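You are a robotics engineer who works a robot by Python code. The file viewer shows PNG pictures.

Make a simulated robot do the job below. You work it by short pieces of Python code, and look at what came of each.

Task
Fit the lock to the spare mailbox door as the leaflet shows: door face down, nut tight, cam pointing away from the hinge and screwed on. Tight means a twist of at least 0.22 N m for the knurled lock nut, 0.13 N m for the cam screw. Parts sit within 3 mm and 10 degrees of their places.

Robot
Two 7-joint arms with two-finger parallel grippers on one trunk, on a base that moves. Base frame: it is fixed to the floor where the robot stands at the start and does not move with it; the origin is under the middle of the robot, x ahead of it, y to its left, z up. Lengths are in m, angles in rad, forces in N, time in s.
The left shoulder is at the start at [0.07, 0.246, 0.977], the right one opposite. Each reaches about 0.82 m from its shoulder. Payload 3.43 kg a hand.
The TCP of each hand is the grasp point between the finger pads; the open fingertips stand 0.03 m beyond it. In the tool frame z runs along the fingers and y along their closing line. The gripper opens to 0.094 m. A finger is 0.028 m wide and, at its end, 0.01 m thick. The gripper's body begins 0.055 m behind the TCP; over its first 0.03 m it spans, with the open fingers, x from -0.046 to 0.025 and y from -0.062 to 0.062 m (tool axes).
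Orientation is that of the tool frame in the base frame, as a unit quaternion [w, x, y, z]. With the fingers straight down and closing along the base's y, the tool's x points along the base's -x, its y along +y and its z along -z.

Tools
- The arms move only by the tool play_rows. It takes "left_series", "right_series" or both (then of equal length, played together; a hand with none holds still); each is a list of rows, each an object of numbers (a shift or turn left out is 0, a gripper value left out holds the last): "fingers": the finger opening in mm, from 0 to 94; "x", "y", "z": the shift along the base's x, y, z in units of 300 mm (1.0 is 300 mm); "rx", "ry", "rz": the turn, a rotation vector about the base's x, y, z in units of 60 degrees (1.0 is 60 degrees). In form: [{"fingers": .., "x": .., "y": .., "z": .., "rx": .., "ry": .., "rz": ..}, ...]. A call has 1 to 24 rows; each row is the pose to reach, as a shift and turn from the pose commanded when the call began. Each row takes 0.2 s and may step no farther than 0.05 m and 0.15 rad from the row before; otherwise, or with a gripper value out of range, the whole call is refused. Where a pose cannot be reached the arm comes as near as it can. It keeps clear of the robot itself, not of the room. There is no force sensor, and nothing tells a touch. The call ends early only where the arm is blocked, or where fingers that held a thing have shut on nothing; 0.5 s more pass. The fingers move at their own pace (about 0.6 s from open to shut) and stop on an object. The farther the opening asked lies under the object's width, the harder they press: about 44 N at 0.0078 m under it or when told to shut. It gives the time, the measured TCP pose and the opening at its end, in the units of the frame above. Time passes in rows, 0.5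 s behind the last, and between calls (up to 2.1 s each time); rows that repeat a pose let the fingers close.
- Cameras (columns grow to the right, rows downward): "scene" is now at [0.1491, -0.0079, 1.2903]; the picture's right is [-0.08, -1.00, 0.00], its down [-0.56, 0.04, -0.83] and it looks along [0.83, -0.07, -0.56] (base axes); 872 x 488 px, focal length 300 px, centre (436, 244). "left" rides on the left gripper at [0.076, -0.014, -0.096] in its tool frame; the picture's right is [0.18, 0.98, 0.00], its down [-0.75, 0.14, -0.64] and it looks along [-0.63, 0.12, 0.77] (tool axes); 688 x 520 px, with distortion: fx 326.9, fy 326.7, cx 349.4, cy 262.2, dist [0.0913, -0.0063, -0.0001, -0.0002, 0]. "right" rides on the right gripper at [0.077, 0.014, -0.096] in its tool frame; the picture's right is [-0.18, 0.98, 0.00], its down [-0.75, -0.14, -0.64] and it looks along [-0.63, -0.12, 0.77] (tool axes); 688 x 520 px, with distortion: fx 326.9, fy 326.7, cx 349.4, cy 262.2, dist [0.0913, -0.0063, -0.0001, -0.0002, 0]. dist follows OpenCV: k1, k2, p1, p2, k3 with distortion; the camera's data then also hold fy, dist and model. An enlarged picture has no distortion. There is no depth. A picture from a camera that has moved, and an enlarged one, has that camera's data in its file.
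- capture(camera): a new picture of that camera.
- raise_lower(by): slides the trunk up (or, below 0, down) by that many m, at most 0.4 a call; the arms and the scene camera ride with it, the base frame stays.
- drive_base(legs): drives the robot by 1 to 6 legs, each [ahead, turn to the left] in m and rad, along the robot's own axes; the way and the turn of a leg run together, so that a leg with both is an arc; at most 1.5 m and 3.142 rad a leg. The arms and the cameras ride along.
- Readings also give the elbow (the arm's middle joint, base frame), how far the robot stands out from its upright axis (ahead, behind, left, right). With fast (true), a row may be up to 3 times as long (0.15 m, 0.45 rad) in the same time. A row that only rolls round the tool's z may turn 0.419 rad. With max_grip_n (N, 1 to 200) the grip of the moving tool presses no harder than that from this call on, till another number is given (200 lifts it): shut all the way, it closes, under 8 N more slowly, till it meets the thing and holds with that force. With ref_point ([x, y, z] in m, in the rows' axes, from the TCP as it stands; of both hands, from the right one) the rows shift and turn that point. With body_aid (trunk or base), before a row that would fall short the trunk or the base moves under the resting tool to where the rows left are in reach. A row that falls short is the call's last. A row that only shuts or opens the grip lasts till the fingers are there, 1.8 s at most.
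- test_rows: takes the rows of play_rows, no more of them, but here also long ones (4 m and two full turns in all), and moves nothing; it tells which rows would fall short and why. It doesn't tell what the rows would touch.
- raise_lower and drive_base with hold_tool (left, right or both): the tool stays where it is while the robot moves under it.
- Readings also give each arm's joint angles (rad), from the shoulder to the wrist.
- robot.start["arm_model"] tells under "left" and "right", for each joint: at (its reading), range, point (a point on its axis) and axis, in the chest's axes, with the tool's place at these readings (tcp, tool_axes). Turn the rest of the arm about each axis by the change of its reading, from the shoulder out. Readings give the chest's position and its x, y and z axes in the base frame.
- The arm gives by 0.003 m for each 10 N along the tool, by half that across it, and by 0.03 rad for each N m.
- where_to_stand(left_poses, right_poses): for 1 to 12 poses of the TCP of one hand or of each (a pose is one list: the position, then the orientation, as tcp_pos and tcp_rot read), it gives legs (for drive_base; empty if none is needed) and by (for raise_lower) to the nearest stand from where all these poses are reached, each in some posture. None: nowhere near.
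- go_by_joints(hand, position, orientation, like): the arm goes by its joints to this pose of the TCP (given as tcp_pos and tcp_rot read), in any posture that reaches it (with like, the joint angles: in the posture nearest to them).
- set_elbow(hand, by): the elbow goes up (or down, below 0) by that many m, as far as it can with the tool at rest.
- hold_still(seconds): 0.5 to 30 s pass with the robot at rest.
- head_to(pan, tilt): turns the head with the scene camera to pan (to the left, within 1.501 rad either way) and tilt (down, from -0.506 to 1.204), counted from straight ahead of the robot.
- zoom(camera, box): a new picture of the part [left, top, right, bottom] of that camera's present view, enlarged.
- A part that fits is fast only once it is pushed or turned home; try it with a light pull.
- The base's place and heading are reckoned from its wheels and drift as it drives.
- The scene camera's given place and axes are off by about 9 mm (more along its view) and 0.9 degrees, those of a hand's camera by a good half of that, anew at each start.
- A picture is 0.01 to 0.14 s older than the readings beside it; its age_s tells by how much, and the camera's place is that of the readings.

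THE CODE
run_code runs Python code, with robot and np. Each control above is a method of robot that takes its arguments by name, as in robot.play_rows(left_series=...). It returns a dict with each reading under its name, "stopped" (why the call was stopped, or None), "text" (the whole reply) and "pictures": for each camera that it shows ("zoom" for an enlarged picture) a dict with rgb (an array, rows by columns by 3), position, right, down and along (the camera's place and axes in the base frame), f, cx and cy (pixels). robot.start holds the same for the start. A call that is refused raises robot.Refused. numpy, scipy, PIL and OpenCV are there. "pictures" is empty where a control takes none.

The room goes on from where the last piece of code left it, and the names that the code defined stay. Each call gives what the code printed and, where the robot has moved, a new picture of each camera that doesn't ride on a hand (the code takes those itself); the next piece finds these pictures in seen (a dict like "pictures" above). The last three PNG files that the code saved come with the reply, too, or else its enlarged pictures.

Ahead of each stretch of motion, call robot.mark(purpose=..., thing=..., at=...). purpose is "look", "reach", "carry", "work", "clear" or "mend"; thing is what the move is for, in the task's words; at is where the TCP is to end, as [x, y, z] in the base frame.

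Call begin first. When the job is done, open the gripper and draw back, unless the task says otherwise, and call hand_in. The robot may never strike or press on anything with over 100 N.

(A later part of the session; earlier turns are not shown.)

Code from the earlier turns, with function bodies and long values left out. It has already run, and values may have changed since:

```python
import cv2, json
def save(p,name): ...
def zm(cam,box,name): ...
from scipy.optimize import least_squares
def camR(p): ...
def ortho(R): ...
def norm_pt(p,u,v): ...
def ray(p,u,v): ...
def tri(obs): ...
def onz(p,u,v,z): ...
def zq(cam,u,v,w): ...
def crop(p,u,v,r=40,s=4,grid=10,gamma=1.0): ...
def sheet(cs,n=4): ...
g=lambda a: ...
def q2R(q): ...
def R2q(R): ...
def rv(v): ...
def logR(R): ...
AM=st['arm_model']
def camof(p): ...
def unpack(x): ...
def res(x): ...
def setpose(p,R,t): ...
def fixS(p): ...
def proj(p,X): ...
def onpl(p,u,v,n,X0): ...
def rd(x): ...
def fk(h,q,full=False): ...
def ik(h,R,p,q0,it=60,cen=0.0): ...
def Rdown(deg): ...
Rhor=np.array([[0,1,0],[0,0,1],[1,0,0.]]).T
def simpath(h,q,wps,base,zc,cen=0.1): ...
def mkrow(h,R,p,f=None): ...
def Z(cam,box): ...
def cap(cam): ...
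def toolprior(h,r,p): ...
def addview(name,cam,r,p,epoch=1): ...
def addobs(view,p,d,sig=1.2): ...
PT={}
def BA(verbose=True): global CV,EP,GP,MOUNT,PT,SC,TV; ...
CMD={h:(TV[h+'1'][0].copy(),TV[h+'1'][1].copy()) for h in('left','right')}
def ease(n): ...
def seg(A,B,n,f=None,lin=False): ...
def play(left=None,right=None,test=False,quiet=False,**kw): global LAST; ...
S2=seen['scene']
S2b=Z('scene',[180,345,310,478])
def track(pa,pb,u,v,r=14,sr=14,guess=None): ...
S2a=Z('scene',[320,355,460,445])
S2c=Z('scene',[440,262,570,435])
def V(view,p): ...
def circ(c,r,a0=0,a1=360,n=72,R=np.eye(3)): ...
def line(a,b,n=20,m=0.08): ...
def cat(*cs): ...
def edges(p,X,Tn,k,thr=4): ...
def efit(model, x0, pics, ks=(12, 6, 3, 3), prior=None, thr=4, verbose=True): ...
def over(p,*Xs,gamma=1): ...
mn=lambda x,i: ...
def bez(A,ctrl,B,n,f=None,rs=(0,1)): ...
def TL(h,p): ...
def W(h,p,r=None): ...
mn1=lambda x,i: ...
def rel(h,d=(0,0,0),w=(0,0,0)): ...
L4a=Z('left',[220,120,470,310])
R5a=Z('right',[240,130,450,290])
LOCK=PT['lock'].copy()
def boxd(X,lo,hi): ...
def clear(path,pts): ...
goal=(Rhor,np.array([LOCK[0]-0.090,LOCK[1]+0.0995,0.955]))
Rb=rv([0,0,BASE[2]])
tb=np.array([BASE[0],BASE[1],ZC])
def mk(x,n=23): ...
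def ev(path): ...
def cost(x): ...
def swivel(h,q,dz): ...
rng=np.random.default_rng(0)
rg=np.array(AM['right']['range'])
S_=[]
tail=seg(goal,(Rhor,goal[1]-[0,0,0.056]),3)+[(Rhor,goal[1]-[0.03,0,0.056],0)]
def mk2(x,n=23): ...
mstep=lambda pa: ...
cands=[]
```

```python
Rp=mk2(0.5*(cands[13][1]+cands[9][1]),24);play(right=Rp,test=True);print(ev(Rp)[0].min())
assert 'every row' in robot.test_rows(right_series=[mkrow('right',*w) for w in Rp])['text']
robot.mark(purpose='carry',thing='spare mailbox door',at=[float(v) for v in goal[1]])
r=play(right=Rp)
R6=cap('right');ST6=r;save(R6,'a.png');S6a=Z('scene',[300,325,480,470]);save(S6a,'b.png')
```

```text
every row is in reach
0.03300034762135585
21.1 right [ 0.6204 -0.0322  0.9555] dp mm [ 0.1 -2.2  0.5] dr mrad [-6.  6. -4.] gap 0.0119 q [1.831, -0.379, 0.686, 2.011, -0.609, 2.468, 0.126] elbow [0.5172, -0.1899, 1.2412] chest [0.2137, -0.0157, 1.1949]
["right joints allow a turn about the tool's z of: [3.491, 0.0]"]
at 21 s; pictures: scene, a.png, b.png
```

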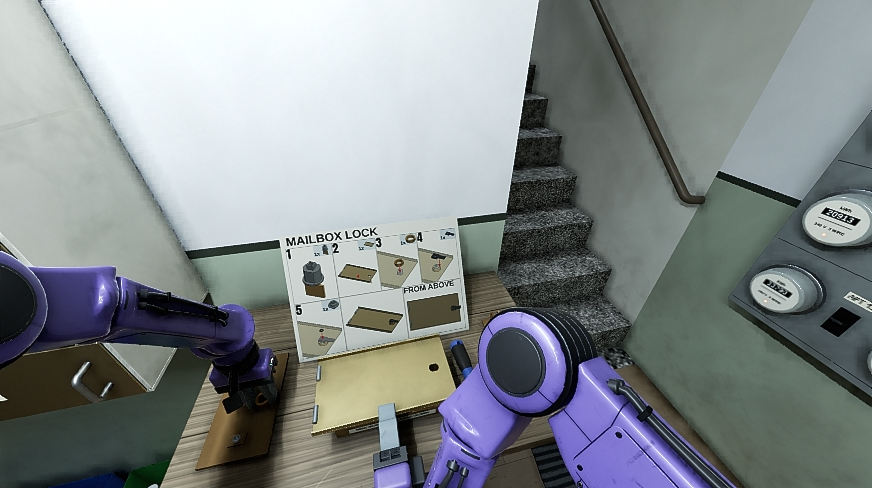

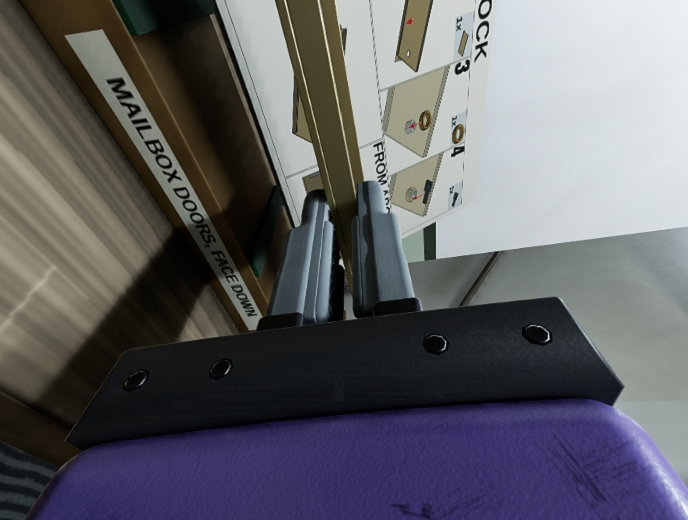

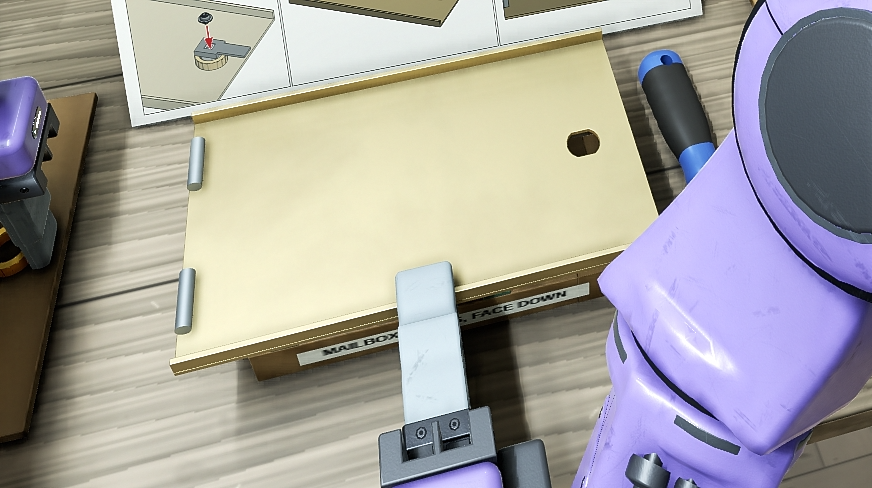

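```python
robot.mark(purpose='carry',thing='spare mailbox door',at=[float(v) for v in goal[1]])
r=robot.set_elbow(hand='right',by=-0.22);print(r['text']);LAST=r
hov=(Rdown(255),np.array([LOCK[0]+0.004,LOCK[1]+0.022,1.025]))
Lp=bez(CMD['left'],[[0.772,0.219,1.03],[0.735,0.10,1.04]],hov,14,0,rs=(0.12,1))
play(left=Lp,test=True)
for w in Lp: print(w[1])
```

```text
time_s: 23.1
left_tcp_pos: [0.7721, 0.2184, 0.9]
left_tcp_rot: [-0.002, -0.002, 1.0, 0.001]
left_finger_gap: 0.028
left_joint angles: [2.262, 0.243, -0.026, 1.674, -0.073, -0.681, 0.347]
left_elbow: [0.5631, 0.2452, 1.3552]
right_tcp_pos: [0.6203, -0.0322, 0.9558]
right_tcp_rot: [0.501, 0.501, 0.502, 0.495]
right_finger_gap: 0.0119
right_joint angles: [0.955, 0.276, 1.248, 2.005, -1.466, 2.138, -0.609]
right_elbow: [0.4584, -0.3565, 1.0244]
trunk travel left (down, up): [-0.775, 0.065]
robot x, y, heading: [0.2123, -0.0147, -0.165]
stands out: [0.563, 0.272, 0.376, 0.363]
chest position: [0.2129, -0.0179, 1.1962]
chest axes: [[0.9868, -0.1621, -0.0004], [0.1621, 0.9868, -0.0001], [0.0004, 0.0, 1.0]]
head pan, tilt: [-0.08, 0.592]
every row is in reach
[0.7721 0.2183 0.9163]
[0.7712 0.2155 0.9354]
[0.7694 0.2092 0.9554]
[0.7664 0.1985 0.9747]
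[0.7622 0.1825 0.9919]
[0.757  0.1608 1.0061]
[0.7509 0.1336 1.0169]
[0.7444 0.1014 1.0242]
[0.7378 0.0654 1.0285]
[0.7314 0.0272 1.0302]
[ 0.7257 -0.0115  1.03  ]
[ 0.7209 -0.0484  1.0286]
[ 0.717  -0.0812  1.0268]
[ 0.7143 -0.1075  1.025 ]
at 23 s; pictures: scene
```

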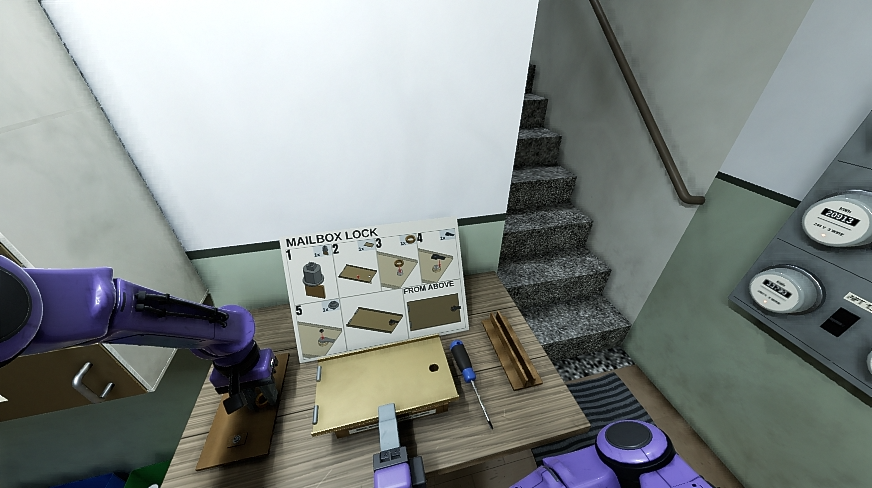

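```python
REFS=[([180,345,310,478],V('scene2',S2b)),([440,262,570,435],V('scene2',S2c)),([320,355,460,445],V('scene2',S2a))]
gray=lambda p:cv2.cvtColor(p['rgb'],cv2.COLOR_RGB2GRAY)
def regS():
    global CS
    X=[];N=[];Wt=[]
    for box,ref in REFS:
        p=Z('scene',box)
        for u,v in cv2.goodFeaturesToTrack(gray(ref),70,0.02,18,blockSize=7)[:,0]:
            if not(30<u<842 and 30<v<458): continue
            u2,v2,c=track(ref,p,u,v,12,10)
            if c>0.95: X.append(onz(ref,u,v,0.87));N.append(norm_pt(p,u2,v2)[:2]);Wt.append(p['f'])
    X=np.array(X);N=np.array(N);Wt=np.array(Wt)[:,None];R0_,t0=CV['scene2'];piv=np.array([0.21,-0.018,0.1])
    def po(x): return rv(x[:3])@R0_,rv(x[:3])@(t0-piv)+piv+x[3:]
    def rs(x):
        R,t=po(x);q=(X-t)@R;return np.r_[((q[:,:2]/q[:,2:]-N)*Wt).ravel()/0.3,x[:3]/0.003,x[3:]/0.001]
    s=least_squares(rs,np.zeros(6),x_scale=1e-3,loss='cauchy');CS=po(s.x)
    print('regS n',len(X),'med px %.2f'%(0.3*np.median(np.abs(s.fun))),'rot',s.x[:3]*1e3,'shift at table',(rv(s.x[:3])@(LOCK-piv)+piv+s.x[3:]-LOCK)*1e3)
def SZ(box): return setpose(Z('scene',box),*CS)
def SZat(X,w=60):
    u,v=proj(setpose(S2,*CS),X)[0];h=w*488/872;return SZ([u-w/2,max(0,min(v-h/2,487-h)),u+w/2,min(v+h/2,488)])
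regS()
# door frame: origin hole centre on the face, x across (away from robot), y to the hinge, z up
DL0,DL1,DW,DH,DT=-0.0305,0.2255,0.0731,0.0115,0.0027
def dD(r,f,z):
    a=np.degrees(np.arccos(f/r));hy=np.sqrt(r*r-f*f)
    return cat(circ([0,0,z],r,a+6,180-a,14),circ([0,0,z],r,180+a+6,360-a,14),line([f,-hy,z],[f,hy,z],10,0.15),line([-f,-hy,z],[-f,hy,z],10,0.15))
def xf(x,c): R=rv(x[3:6]);return c[0]@R.T+x[:3],c[1]@R.T
def mdoor(x,i):
    l0,l1,w=x[6:9]
    if i==1: return xf(x,cat(dD(x[9],x[10],DT),line([-0.02,l0,DT],[0.02,l0,DT],10)))
    return xf(x,cat(line([w,l0,DH],[w,l1,DH],30),line([w-0.0022,l0,DT],[w-0.0022,l1,DT],30),line([-w,l0,0],[-w,0.08,0],15),line([-w,0.12,0],[-w,l1,0],15),line([-w,l0,DT],[w,l0,DT],25),line([-0.02,l1,DT],[0.02,l1,DT],10),line([-w,l1,DT],[-0.058,l1,DT],4),line([-w,l0,DH],[-w,0.08,DH],15),line([-w,0.12,DH],[-w,l1,DH],15)))
pa=SZ([300,325,480,445]);pb=SZ([403,350,463,384])
Rt,tt=q2R(LAST['right_tcp_rot']),np.array(LAST['right_tcp_pos'])
x0=np.r_[Rt@[-0.0995,-0.0057,0.09]+tt,0,0,0,DL0,DL1,DW,0.0102,0.0087];print(x0)
xd=efit(mdoor,x0,[pa,pb],ks=(10,6,3,2),prior=[.01,.01,.001,.02,.02,.02,.0005,.0003,.0002,.001,.001])
save(over(pa,mdoor(xd,0)),'a.png');save(over(pb,mdoor(xd,1)),'b.png')
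R7a=Z('right',[240,130,450,290]);save(np.hstack([R5a['rgb'],R7a['rgb']]),'c.png');print(LOCK)
```

```text
regS n 43 med px 0.04 rot [ 0.3237  0.5702 -0.2015] shift at table [ 0.1691 -0.0616  0.2774]
[ 0.7098 -0.1322  0.9502  0.      0.      0.     -0.0305  0.2255  0.0731  0.0102  0.0087]
code39:26: RuntimeWarning: invalid value encountered in arccos
  a=np.degrees(np.arccos(f/r));hy=np.sqrt(r*r-f*f)
code39:26: RuntimeWarning: invalid value encountered in sqrt
  a=np.degrees(np.arccos(f/r));hy=np.sqrt(r*r-f*f)
efit [ 0.7241 -0.1351  0.9298  0.0002 -0.0269  0.0144 -0.0311  0.2337  0.0732  0.0102  0.0085] inl 0.83 med 0.26 n 227
[ 0.7103 -0.1295  0.9155]
at 23 s; pictures: a.png, b.png, c.png
```

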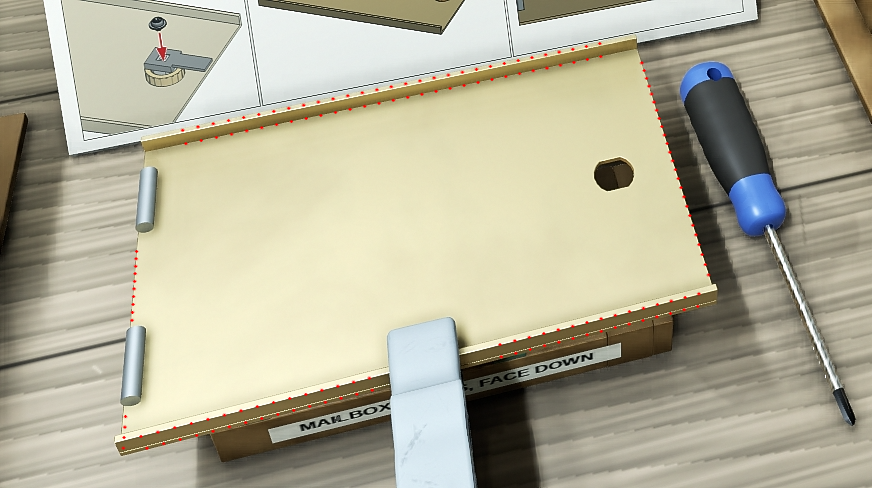

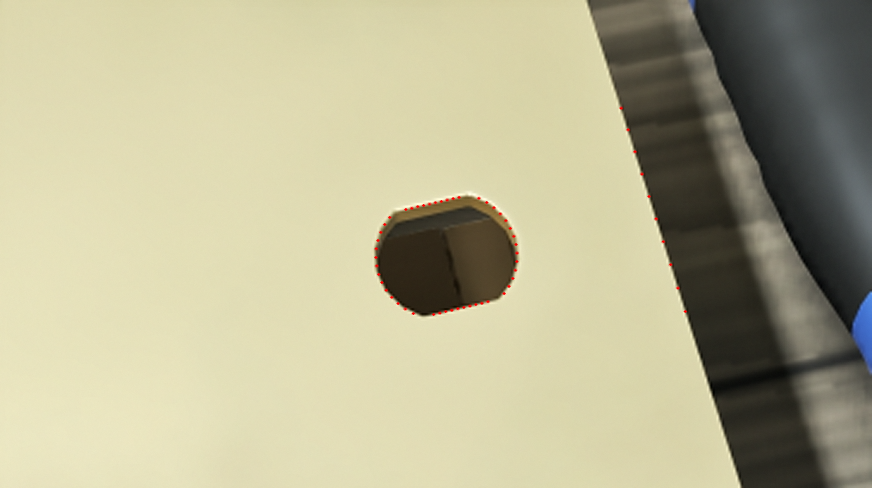

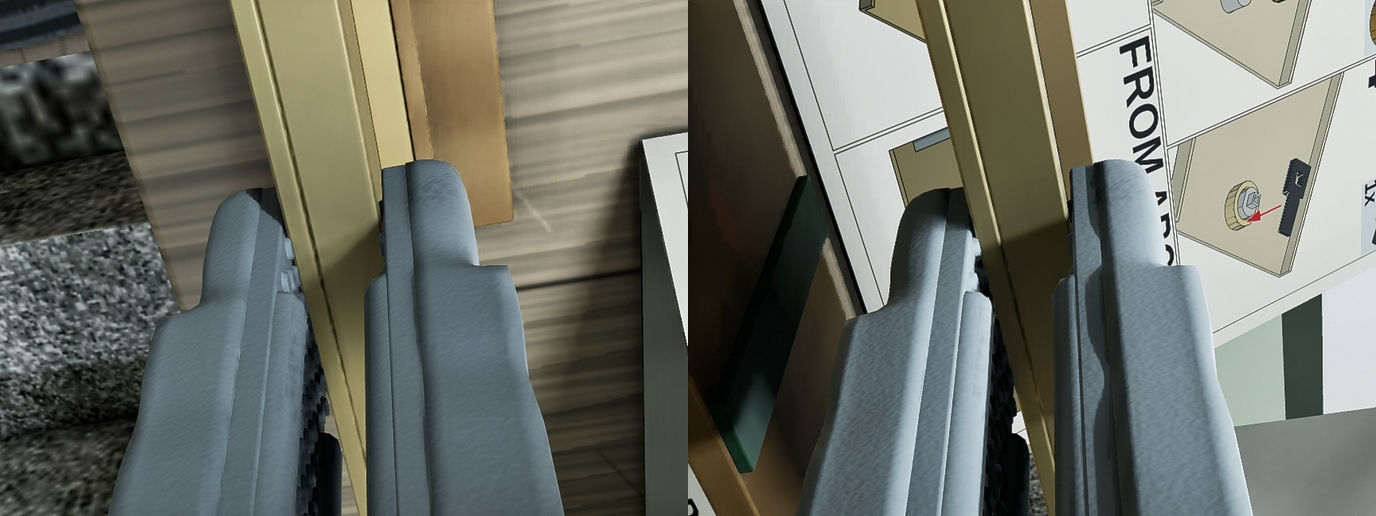

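```python
cp=[((DW,DL1,DH),141,139),((DW,DL0,DH),637,36),((-DW,DL0,DH),718,289),((-DW,DL0,0),716,303),((-DW,DL1,DH),115,441),((-DW,DL1,0),120,455)]
s=least_squares(lambda x:np.concatenate([proj(pa,rv(x[3:])@np.array(X)+x[:3])[0]-[u,v] for X,u,v in cp]+[[(x[2]-0.950)/0.001]]),x0[:6],x_scale=1e-3);print(s.x,s.fun)
x0[:6]=s.x
xd=efit(lambda x,i:mdoor(np.r_[x,x0[6:]],i),x0[:6],[pa],ks=(2,2))
print('hole in door',rv(xd[3:]).T@(onpl(pb,446.5,255.5,rv(xd[3:])[:,2],xd[:3]+[0,0,DT])-xd[:3]))
xh=efit(lambda x,i:xf(xd,(dD(x[2],x[3],DT)[0]+[x[0],x[1],0],dD(x[2],x[3],DT)[1])),[0,0,0.0099,0.0083],[pb],ks=(5,3,2))
save(over(pa,mdoor(np.r_[xd,x0[6:]],0)),'a.png')
print('door in tool',Rt.T@(xd[:3]-tt),logR(rv(xd[3:])@(Rt@Rhor.T).T))
```

```text
[ 0.7112 -0.1318  0.9495 -0.0072  0.0309  0.0083] [ 1.2365 -0.7753 -1.313   0.0732 -0.1196 -0.274   1.0914  0.0582 -1.296   0.3756  0.4124  0.2406 -0.4602]
efit [ 0.7102 -0.1317  0.9497 -0.0114  0.0433  0.0068] inl 0.81 med 0.17 n 159
hole in door [ 0.001  -0.0006  0.0027]
efit [ 0.0003 -0.0003  0.0095  0.0077] inl 0.69 med 0.24 n 48
door in tool [-0.099  -0.0061  0.0905] [-0.0043  0.0364  0.0117]
at 23 s; pictures: a.png
```

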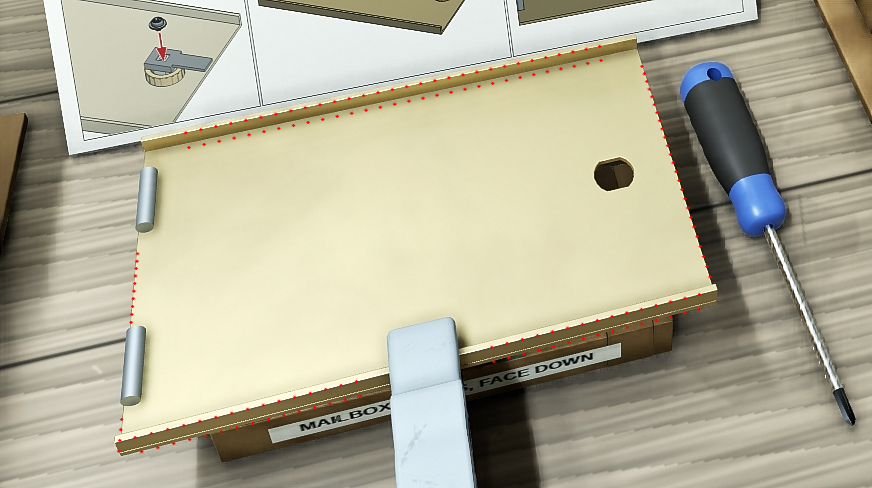

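```python
def about(h,pt_tool,d=(0,0,0),w=(0,0,0)):
    R,p=CMD[h];X=p+R@np.array(pt_tool);R2_=rv(w)@R;return (R2_,X+np.array(d)-R2_@np.array(pt_tool))
HT=np.array([-0.099,-0.0059,0.0905])
B=about('right',HT,(-0.0005,0.0024,-0.025),(0.007,-0.006,-0.006))
Rp=[(*CMD['right'],0)]*6+seg(CMD['right'],B,8,0)
robot.mark(purpose='carry',thing='spare mailbox door (right hand) and lock nut (left hand)',at=[float(v) for v in B[1]])
r=play(Lp,Rp)
L8=cap('left');ST8=r;save(L8,'a.png');regS()
pa=SZ([300,335,480,455]);pb=SZat(LOCK+[0,0,0.01]);save(pa,'b.png');save(pb,'c.png')
```

```text
27.3 left [ 0.7147 -0.108   1.0233] dp mm [ 0.4 -0.5 -1.7] dr mrad [ 2.8 -0.4  5.2] gap 0.028 q [2.421, -0.276, 0.469, 1.44, 0.157, -1.119, 2.395] elbow [0.5041, 0.0917, 1.3843] chest [0.2131, -0.0178, 1.195]
27.3 right [ 0.6205 -0.0293  0.9314] dp mm [ 0.2 -2.2  1.2] dr mrad [-3.  2.  2.] gap 0.0119 q [0.93, 0.251, 1.21, 1.929, -1.491, 2.126, -0.532] elbow [0.4564, -0.3503, 1.0139] chest [0.2131, -0.0178, 1.195]
["left joints allow a turn about the tool's z of: [6.283, 0.0]", "right joints allow a turn about the tool's z of: [3.491, -2.443]"]
regS n 17 med px 0.09 rot [-0.3399  0.0597 -0.1902] shift at table [ 0.1223  0.0273 -0.3471]
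at 27 s; pictures: scene, a.png, b.png, c.png
```

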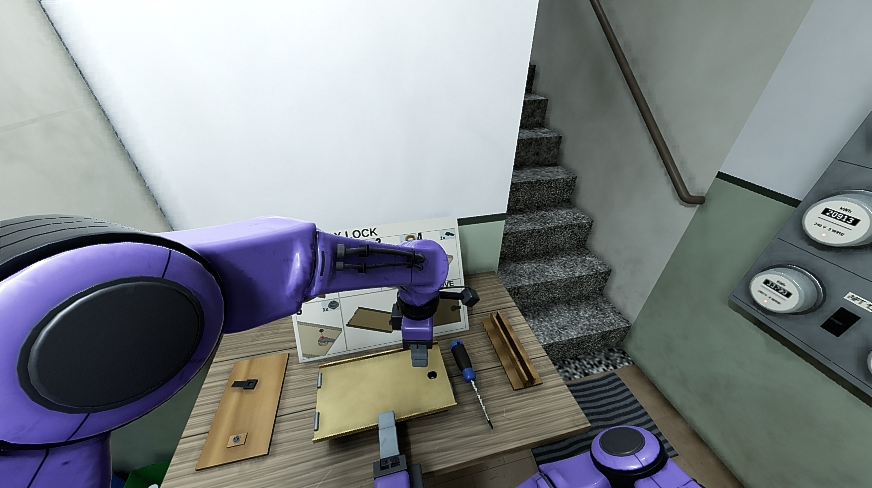

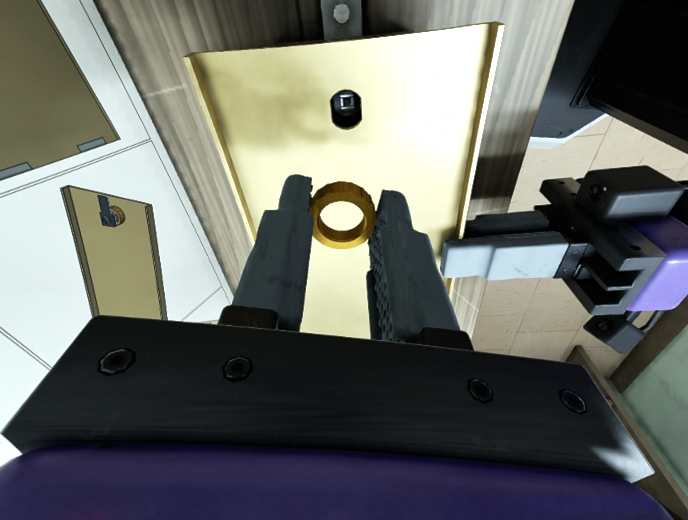

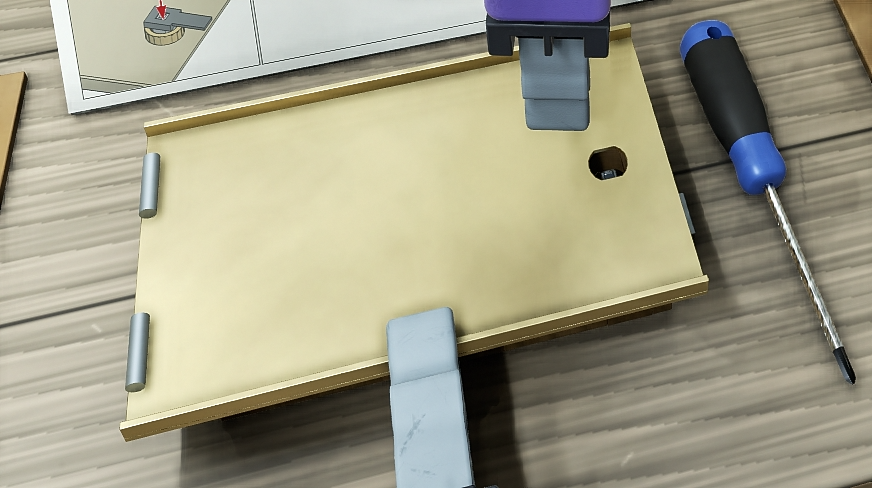

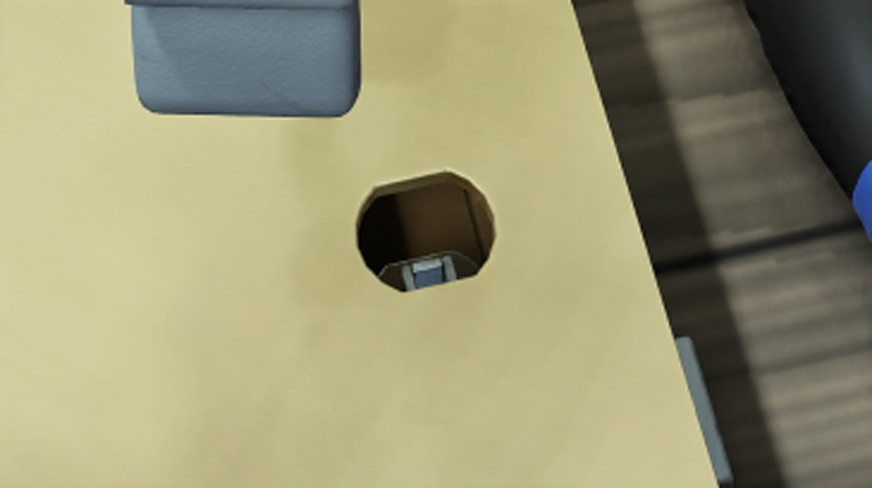

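```python
la=W('left',Z('left',[170,0,520,200]));lb=W('left',Z('left',[290,68,404,153]));lc=W('left',Z('left',[430,100,660,340]))
ln=Z('left',[270,160,420,272])
save(la,'a.png');save(over(lb,[LOCK],gamma=0.6),'b.png');save(lc,'c.png')
xnt=efit(mn1,[0,0,0.0225],[TL('left',ln)])
```

```text
efit [-0.0006 -0.0001  0.0222] inl 0.74 med 0.48 n 134
at 27 s; pictures: a.png, b.png, c.png
```

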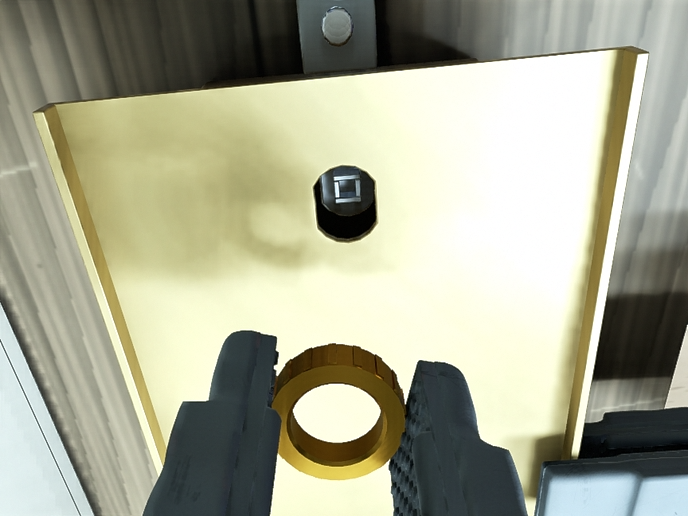

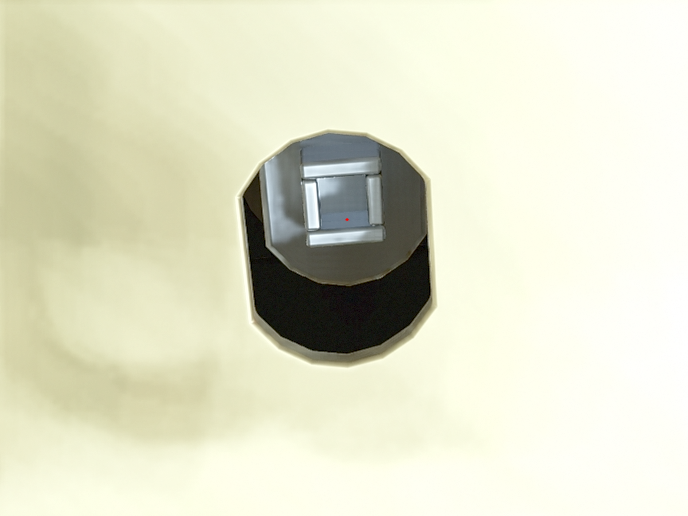

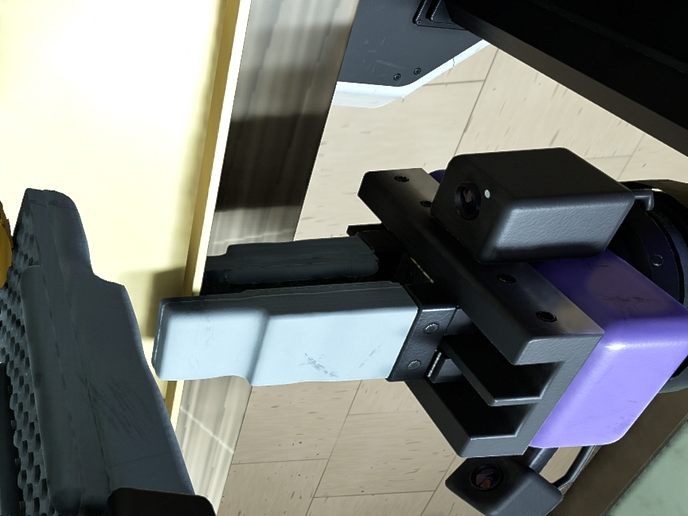

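```python
addview('left8','left',ST8,L8);addobs('left8',lb,dict(lock=(343.5,200.5)),2);addobs('left8',la,dict(bolt=(337,26)))
BA(['lock','bolt','camhole','screw','green_near_right','tab_near_left','tab_near_right'])
LOCK=PT['lock'].copy();REFS=[(b,V('scene2',p)) for b,p in REFS];regS()
pa,pb=setpose(pa,*CS),setpose(pb,*CS);la,lb,lc=V('left8',la),V('left8',lb),V('left8',lc)
print(proj(lb,LOCK),proj(pb,[LOCK+[0.00375,0.00375,0],LOCK+[0.00375,-0.00375,0]]))
print('far',tri([(la,33,111),(pa,631,24)]));print('near',tri([(la,648,53),(pa,709,280)]))
print('hole',tri([(lb,338.5,250),(pb,425.5,231.5)]))
mh=lambda x,i:xf([x[0],x[1],x[2],0,0,x[3]],dD(x[4],x[5],DT))
xh=efit(mh,[*(tri([(lb,338.5,250),(pb,425.5,231.5)])[0]-[0,0,DT]),0,0.0099,0.0084],[lb,pb],ks=(4,3,2))
sq=lambda a,z=0:cat(*[line([*A,z],[*B_,z],8,0.15) for A,B_ in(((a,a),(a,-a)),((a,-a),(-a,-a)),((-a,-a),(-a,a)),((-a,a),(a,a)))])
xl=efit(lambda x,i:xf([x[0],x[1],LOCK[2],0,0,x[2]],cat(sq(x[3]),sq(x[4]))),[LOCK[0],LOCK[1],0,0.00375,0.0025],[lb],ks=(3,2,2))
xb=efit(lambda x,i:xf([xl[0],xl[1],x[0],0,0,xl[2]],cat(circ([0,0,0],x[1],38,148,30),line([x[2],-0.004,0],[x[2],0.004,0],10))),[LOCK[2]-0.006,0.0094,0.008],[lb],ks=(5,3,2),thr=1.5)
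save(over(lb,mh(xh,0),xf([xl[0],xl[1],xb[0],0,0,xl[2]],dD(xb[1],xb[2],0)),xf([xl[0],xl[1],LOCK[2],0,0,xl[2]],sq(xl[3])),gamma=0.6),'a.png')
print('near-left',onz(pa,119,428,xh[2]+DH),'far-left',onz(pa,144,122,xh[2]+DH))
print('table edge',onz(lc,357,0,0.861),onz(lc,293,238,0.861))
```

```text
cost 46.534594131492725 264
[[-0.0126  0.0081  0.0093 -0.0001  0.0012  0.0011]
 [ 0.0019  0.0038 -0.0006  0.0021  0.0008 -0.0063]
 [-0.0117 -0.0041 -0.0063  0.001   0.0033  0.0117]
 [ 0.     -0.      0.0016 -0.0019 -0.001   0.    ]]
[[0.0017 0.0011 0.0012 0.0003 0.0001 0.0006]
 [0.0016 0.0011 0.0011 0.0003 0.0001 0.0006]
 [0.0016 0.0013 0.0012 0.0008 0.001  0.0009]
 [0.0001 0.0001 0.0012 0.0007 0.001  0.0001]]
[ 0.0244  0.0393  0.0216 -0.064   0.0138  0.0478  0.03  ]
left0 [-0.0002  0.      0.     -0.0005  0.      0.0004] [0.001  0.001  0.0011 0.0005 0.0005 0.0004]
right0 [-0.0005 -0.0002 -0.0005  0.0001 -0.0002  0.    ] [0.001  0.001  0.0011 0.0005 0.0005 0.0004]
scene0 [ 0.0006  0.0005  0.0001  0.0003  0.0001 -0.    ] [0.001  0.001  0.001  0.0006 0.0005 0.0005]
left1 [-0.0001  0.0002 -0.0002 -0.0003 -0.0001 -0.0002] [0.0011 0.0011 0.0011 0.0005 0.0005 0.0005]
right1 [-0.0005 -0.     -0.0002  0.0004 -0.0002 -0.0005] [0.0011 0.0011 0.0011 0.0005 0.0005 0.0005]
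scene1 [-0.0003 -0.0002  0.0001 -0.0002 -0.     -0.    ] [0.0009 0.0009 0.0009 0.0005 0.0005 0.0005]
left2 [ 0.     -0.0001 -0.0001  0.      0.0001  0.0001] [0.0012 0.0012 0.0012 0.0005 0.0005 0.0005]
right2 [-0.0004  0.     -0.      0.     -0.0003 -0.0002] [0.0012 0.0012 0.0012 0.0005 0.0006 0.0006]
scene2 [-0.0003 -0.0001 -0.0001 -0.0001 -0.0001 -0.    ] [0.0009 0.0009 0.0009 0.0005 0.0005 0.0005]
left8 [ 0.0002 -0.0001  0.      0.0001  0.0008  0.0003] [0.0012 0.0012 0.0012 0.0005 0.0005 0.0006]
bolt [ 0.7107 -0.1642  0.8679] [0.0006 0.0005 0.0009]
camhole [0.8159 0.2543 0.8744] [0.0008 0.0006 0.0011]
green_near_right [ 0.6652 -0.0778  0.8928] [0.0005 0.0005 0.0008]
lock [ 0.7106 -0.13    0.9149] [0.0005 0.0004 0.0008]
screw [0.7022 0.2508 0.8791] [0.0005 0.0005 0.0009]
tab_near_left [0.5709 0.361  0.861 ] [0.0011 0.0011 0.0009]
tab_near_right [ 0.5722 -0.4211  0.861 ] [0.0012 0.0013 0.0009]
regS n 17 med px 0.09 rot [-0.3383  0.0619 -0.1885] shift at table [ 0.1227  0.0266 -0.3464]
[[343.6229 201.5629]] [[400.0541 265.4904]
 [450.3696 254.296 ]]
far (array([ 0.7836, -0.1589,  0.9366]), array([0.0003, 0.0003]))
near (array([ 0.6389, -0.1598,  0.9363]), array([0.0003, 0.0003]))
hole (array([ 0.7112, -0.1293,  0.9273]), array([0., 0.]))
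efit [ 0.7114 -0.1292  0.9246  0.0074  0.01    0.0084] inl 0.77 med 0.38 n 96
efit [ 0.7106 -0.1298 -0.0028  0.0035  0.0025] inl 0.92 med 0.32 n 64
efit [0.9088 0.0094 0.0081] inl 0.92 med 0.35 n 39
near-left [0.6374 0.0965 0.9361] far-left [0.7831 0.0976 0.9361]
table edge [ 0.5738 -0.1054  0.861 ] [ 0.5731 -0.0111  0.861 ]
at 27 s; pictures: a.png
```

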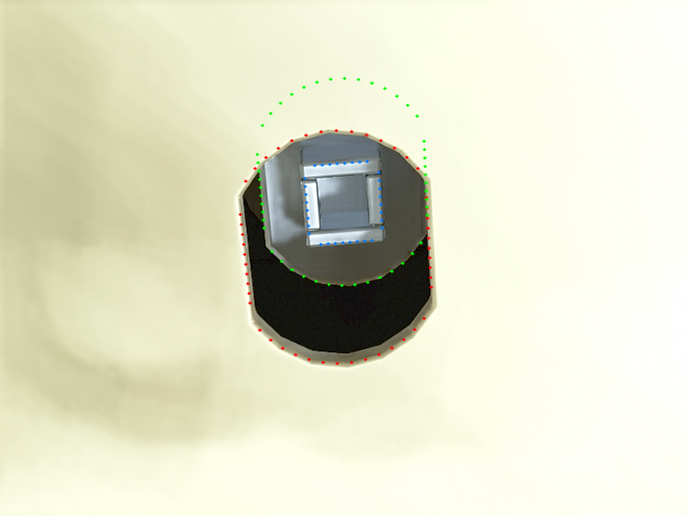

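```python
B=about('right',HT,(-0.0007,-0.0007,-0.0138),(0,0,-0.005))
robot.mark(purpose='carry',thing='spare mailbox door',at=[float(B[1][0]),float(B[1][1]),0.899])
r=play(right=seg(CMD['right'],B,4,0))
lb0,la0=lb,la
def holecheck(zg):
    global lb,pb,xh,xl
    regS();lb=V('left8',Z('left',[290,55,404,140]));pb=SZat(LOCK)
    u,v=proj(lb0,LOCK)[0];u2,v2,c=track(lb0,lb,u,v,42,25,guess=proj(lb,LOCK)[0])
    d=onz(lb,u2,v2,LOCK[2])-LOCK;print('lock seen shifted',d*1e3,c)
    lb['position']=lb['position']-d
    xh=efit(lambda x,i:mh([*x,0.0100,0.0084],i),[LOCK[0],LOCK[1],zg,0],[lb,pb],ks=(12,6,3,2))
    print('hole - lock mm',(xh[:2]-LOCK[:2])*1e3)
    save(over(lb,mh([*xh,0.01,0.0084],0),gamma=0.8),'a.png');save(over(pb,xf([*LOCK,0,0,0],sq(0.00375))),'b.png')
holecheck(0.9108)
```

```text
28.5 right [ 0.6208 -0.0284  0.9178] dp mm [ 0.7 -1.1  1.4] dr mrad [-6.   3.1 -4. ] gap 0.0119 q [0.915, 0.236, 1.194, 1.885, -1.501, 2.129, -0.51] elbow [0.4568, -0.3492, 1.0116] chest [0.2131, -0.0178, 1.195]
["right joints allow a turn about the tool's z of: [3.491, -2.443]"]
regS n 15 med px 0.11 rot [-0.4984  0.0117 -0.2095] shift at table [ 0.1101  0.0074 -0.3003]
lock seen shifted [-0.0242 -0.0264  0.    ] 0.6735153
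efit [ 0.7104 -0.1296  0.9119 -0.0004] inl 0.70 med 0.62 n 96
hole - lock mm [-0.1438  0.3358]
at 28 s; pictures: scene, a.png, b.png
```

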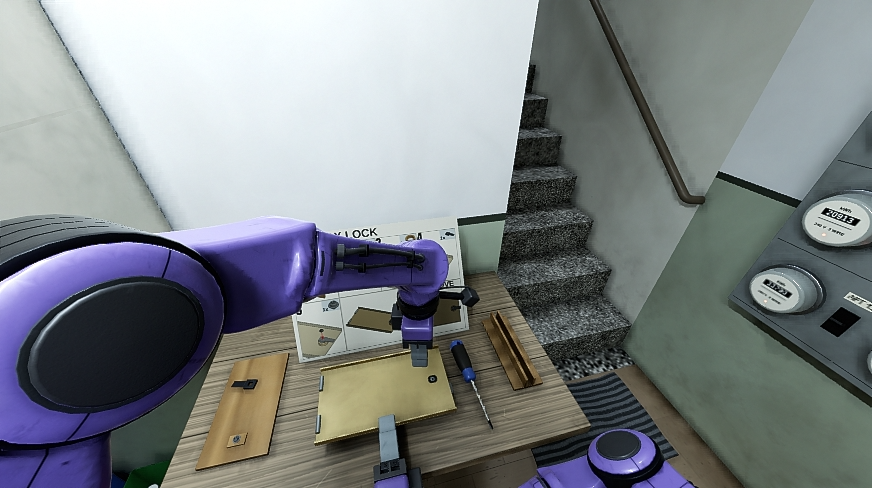

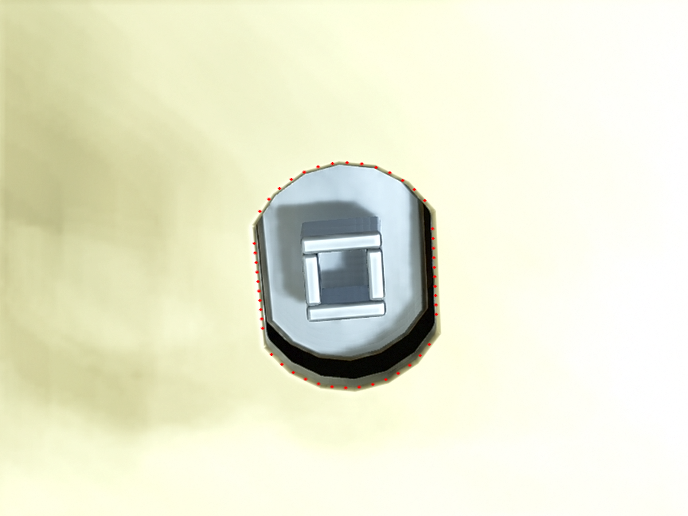

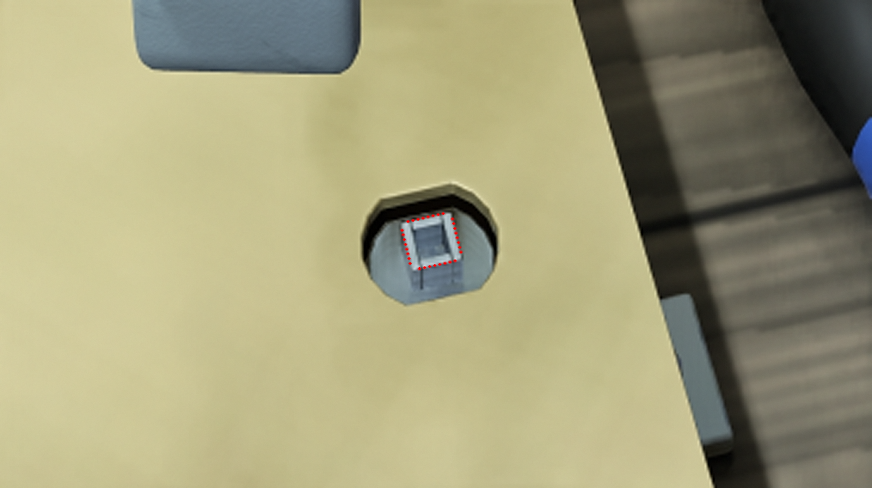

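```python
B=rel('right',(0.0001,-0.0003,-0.0065))
r=play(right=seg(CMD['right'],B,3,0))
holecheck(0.9055)
```

```text
29.5 right [ 0.6194 -0.03    0.9112] dp mm [-0.8 -2.4  1.3] dr mrad [-7.   2.1 -1. ] gap 0.0119 q [0.909, 0.234, 1.185, 1.869, -1.503, 2.126, -0.492] elbow [0.4519, -0.3469, 1.0082] chest [0.2131, -0.0178, 1.195]
["right joints allow a turn about the tool's z of: [3.491, -2.967]"]
regS n 15 med px 0.11 rot [-0.5567 -0.004  -0.2831] shift at table [ 0.0966  0.0394 -0.2986]
lock seen shifted [-0.2426 -0.4221  0.    ] 0.66747636
efit [ 0.7102 -0.1301  0.9061 -0.0708] inl 0.43 med 1.20 n 96
hole - lock mm [-0.3166 -0.1107]
at 29 s; pictures: scene, a.png, b.png
```

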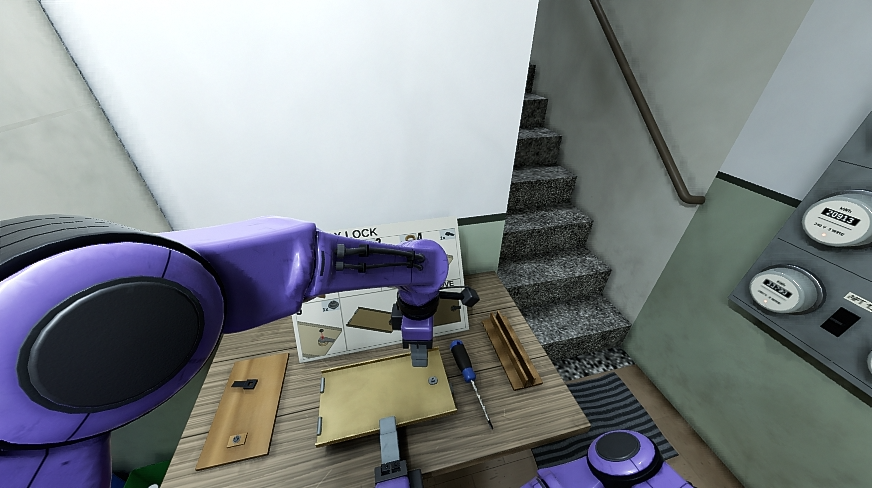

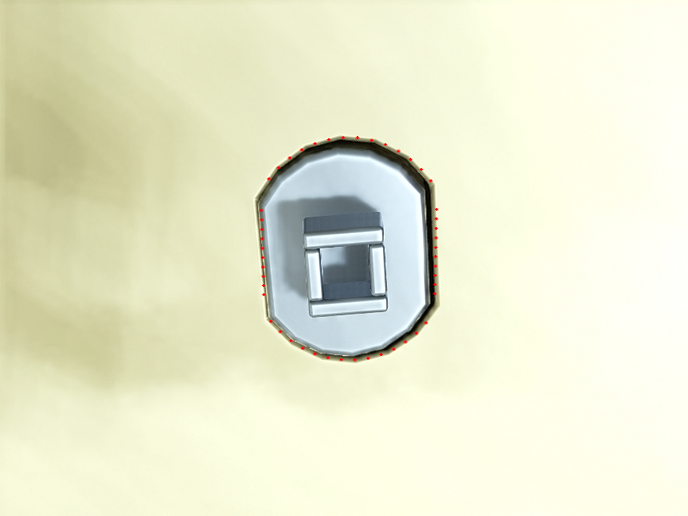

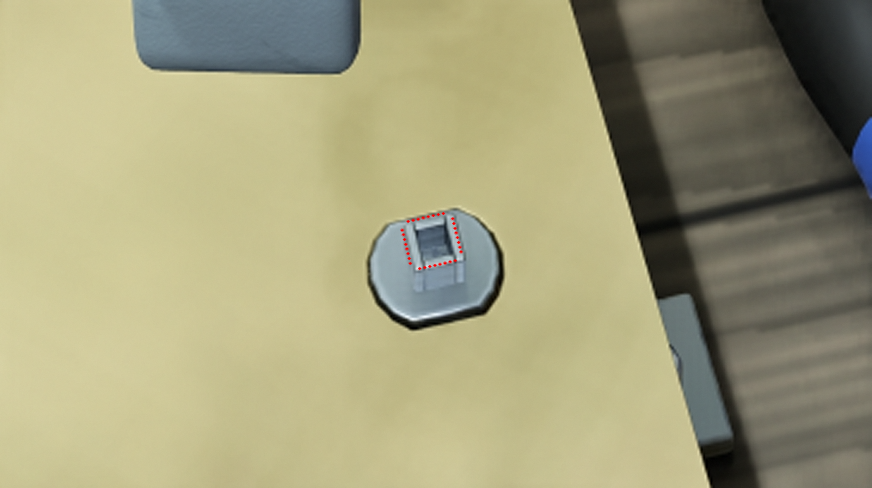

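```python
B=rel('right',(0.0003,0.0004,-0.0129))
r=play(right=seg(CMD['right'],B,4,0))
regS();pa=SZ([300,345,480,465]);la=V('left8',Z('left',[170,0,520,200]));R9=cap('right')
save(pa,'a.png');save(la,'b.png');save(g(R9['rgb']),'c.png')
```

```text
30.6 right [ 0.6201 -0.0302  0.8988] dp mm [-0.4 -3.   1.8] dr mrad [-8.  -2.9 -4. ] gap 0.0119 q [0.901, 0.222, 1.166, 1.829, -1.508, 2.119, -0.457] elbow [0.4528, -0.3443, 1.009] chest [0.2129, -0.0178, 1.1951]
["right joints allow a turn about the tool's z of: [3.316, -2.967]"]
regS n 22 med px 0.05 rot [-0.209   0.3086  0.0378] shift at table [ 0.0978  0.009  -0.3643]
at 31 s; pictures: scene, a.png, b.png, c.png
```

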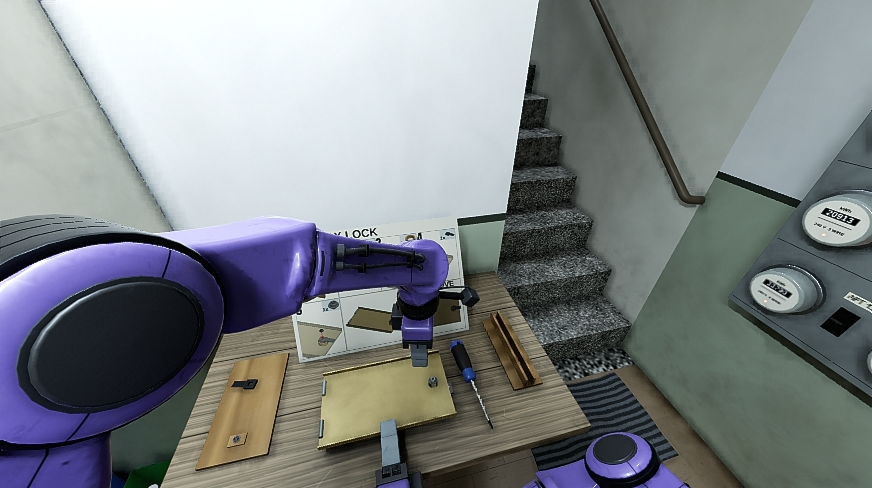

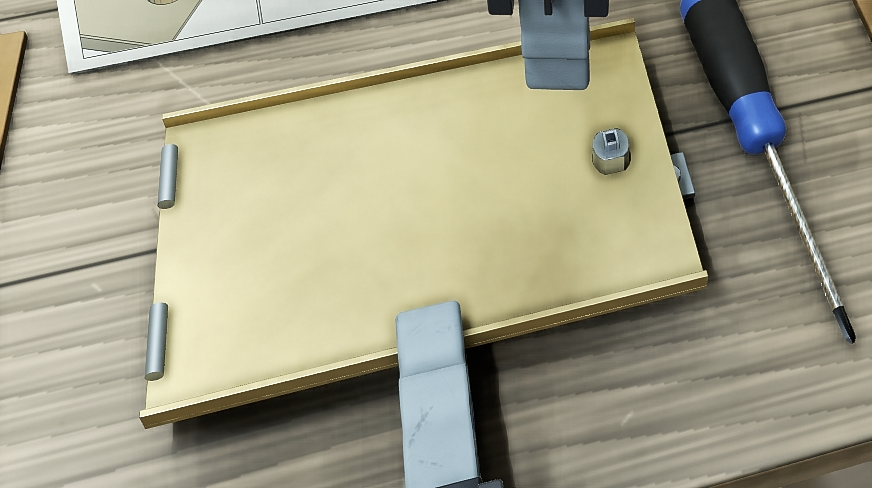

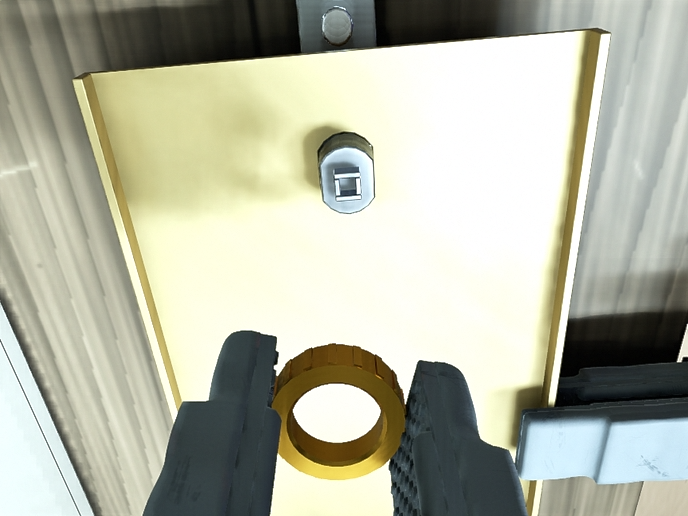

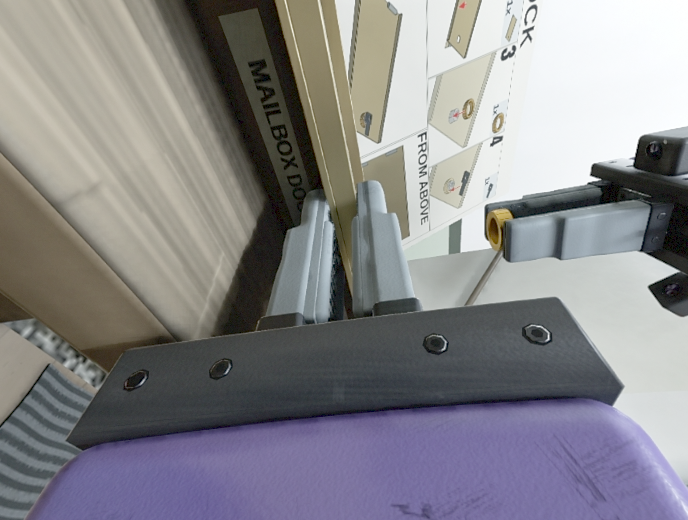

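```python
print('far',tri([(la,73,79),(pa,633,17)]));print('near',tri([(la,611,33),(pa,708,275)]))
print('near-left',onz(pa,139,416,0.9043),'far-left',onz(pa,162,114,0.9043))
lb=V('left8',Z('left',[290,55,404,140]));pb=SZat(LOCK)
mlock=lambda x,i:xf([x[0],x[1],x[2],0,0,x[3]],cat(sq(0.00375),dD(0.0094,0.0081,-0.0061)))
xl=efit(mlock,[*LOCK,0],[lb,pb],ks=(6,3,2));save(over(lb,mlock(xl,0)),'a.png')
ln=TL('left',Z('left',[285,170,400,256]))
xnt=efit(mn1,[-0.0006,0,0.0225],[ln]);xnt4=efit(mn1,[-0.0006,0,0.0225],[TL('left',L4a)])
xnb=efit(lambda x,i:circ([xnt[0],xnt[1],x[0]],x[1],-60,60,30),[0.0325,0.0098],[ln],prior=[0.01,0.00002])
save(over(ln,mn1(xnt,0),circ([xnt[0],xnt[1],xnb[0]],xnb[1])),'b.png')
rn=Z('right',[455,185,570,271]);save(rn,'c.png')
```

```text
far (array([ 0.7829, -0.1607,  0.9065]), array([0.0003, 0.0003]))
near (array([ 0.6379, -0.1606,  0.9054]), array([0.0003, 0.0003]))
near-left [0.6389 0.0954 0.9043] far-left [0.7844 0.0953 0.9043]
efit [ 0.7106 -0.1303  0.9146  0.0006] inl 0.60 med 0.71 n 160
efit [-0.0006 -0.0001  0.0221] inl 0.71 med 0.57 n 133
efit [-0.0005 -0.0001  0.022 ] inl 0.92 med 0.18 n 134
efit [0.032  0.0098] inl 0.50 med 0.87 n 14
at 31 s; pictures: a.png, b.png, c.png
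```

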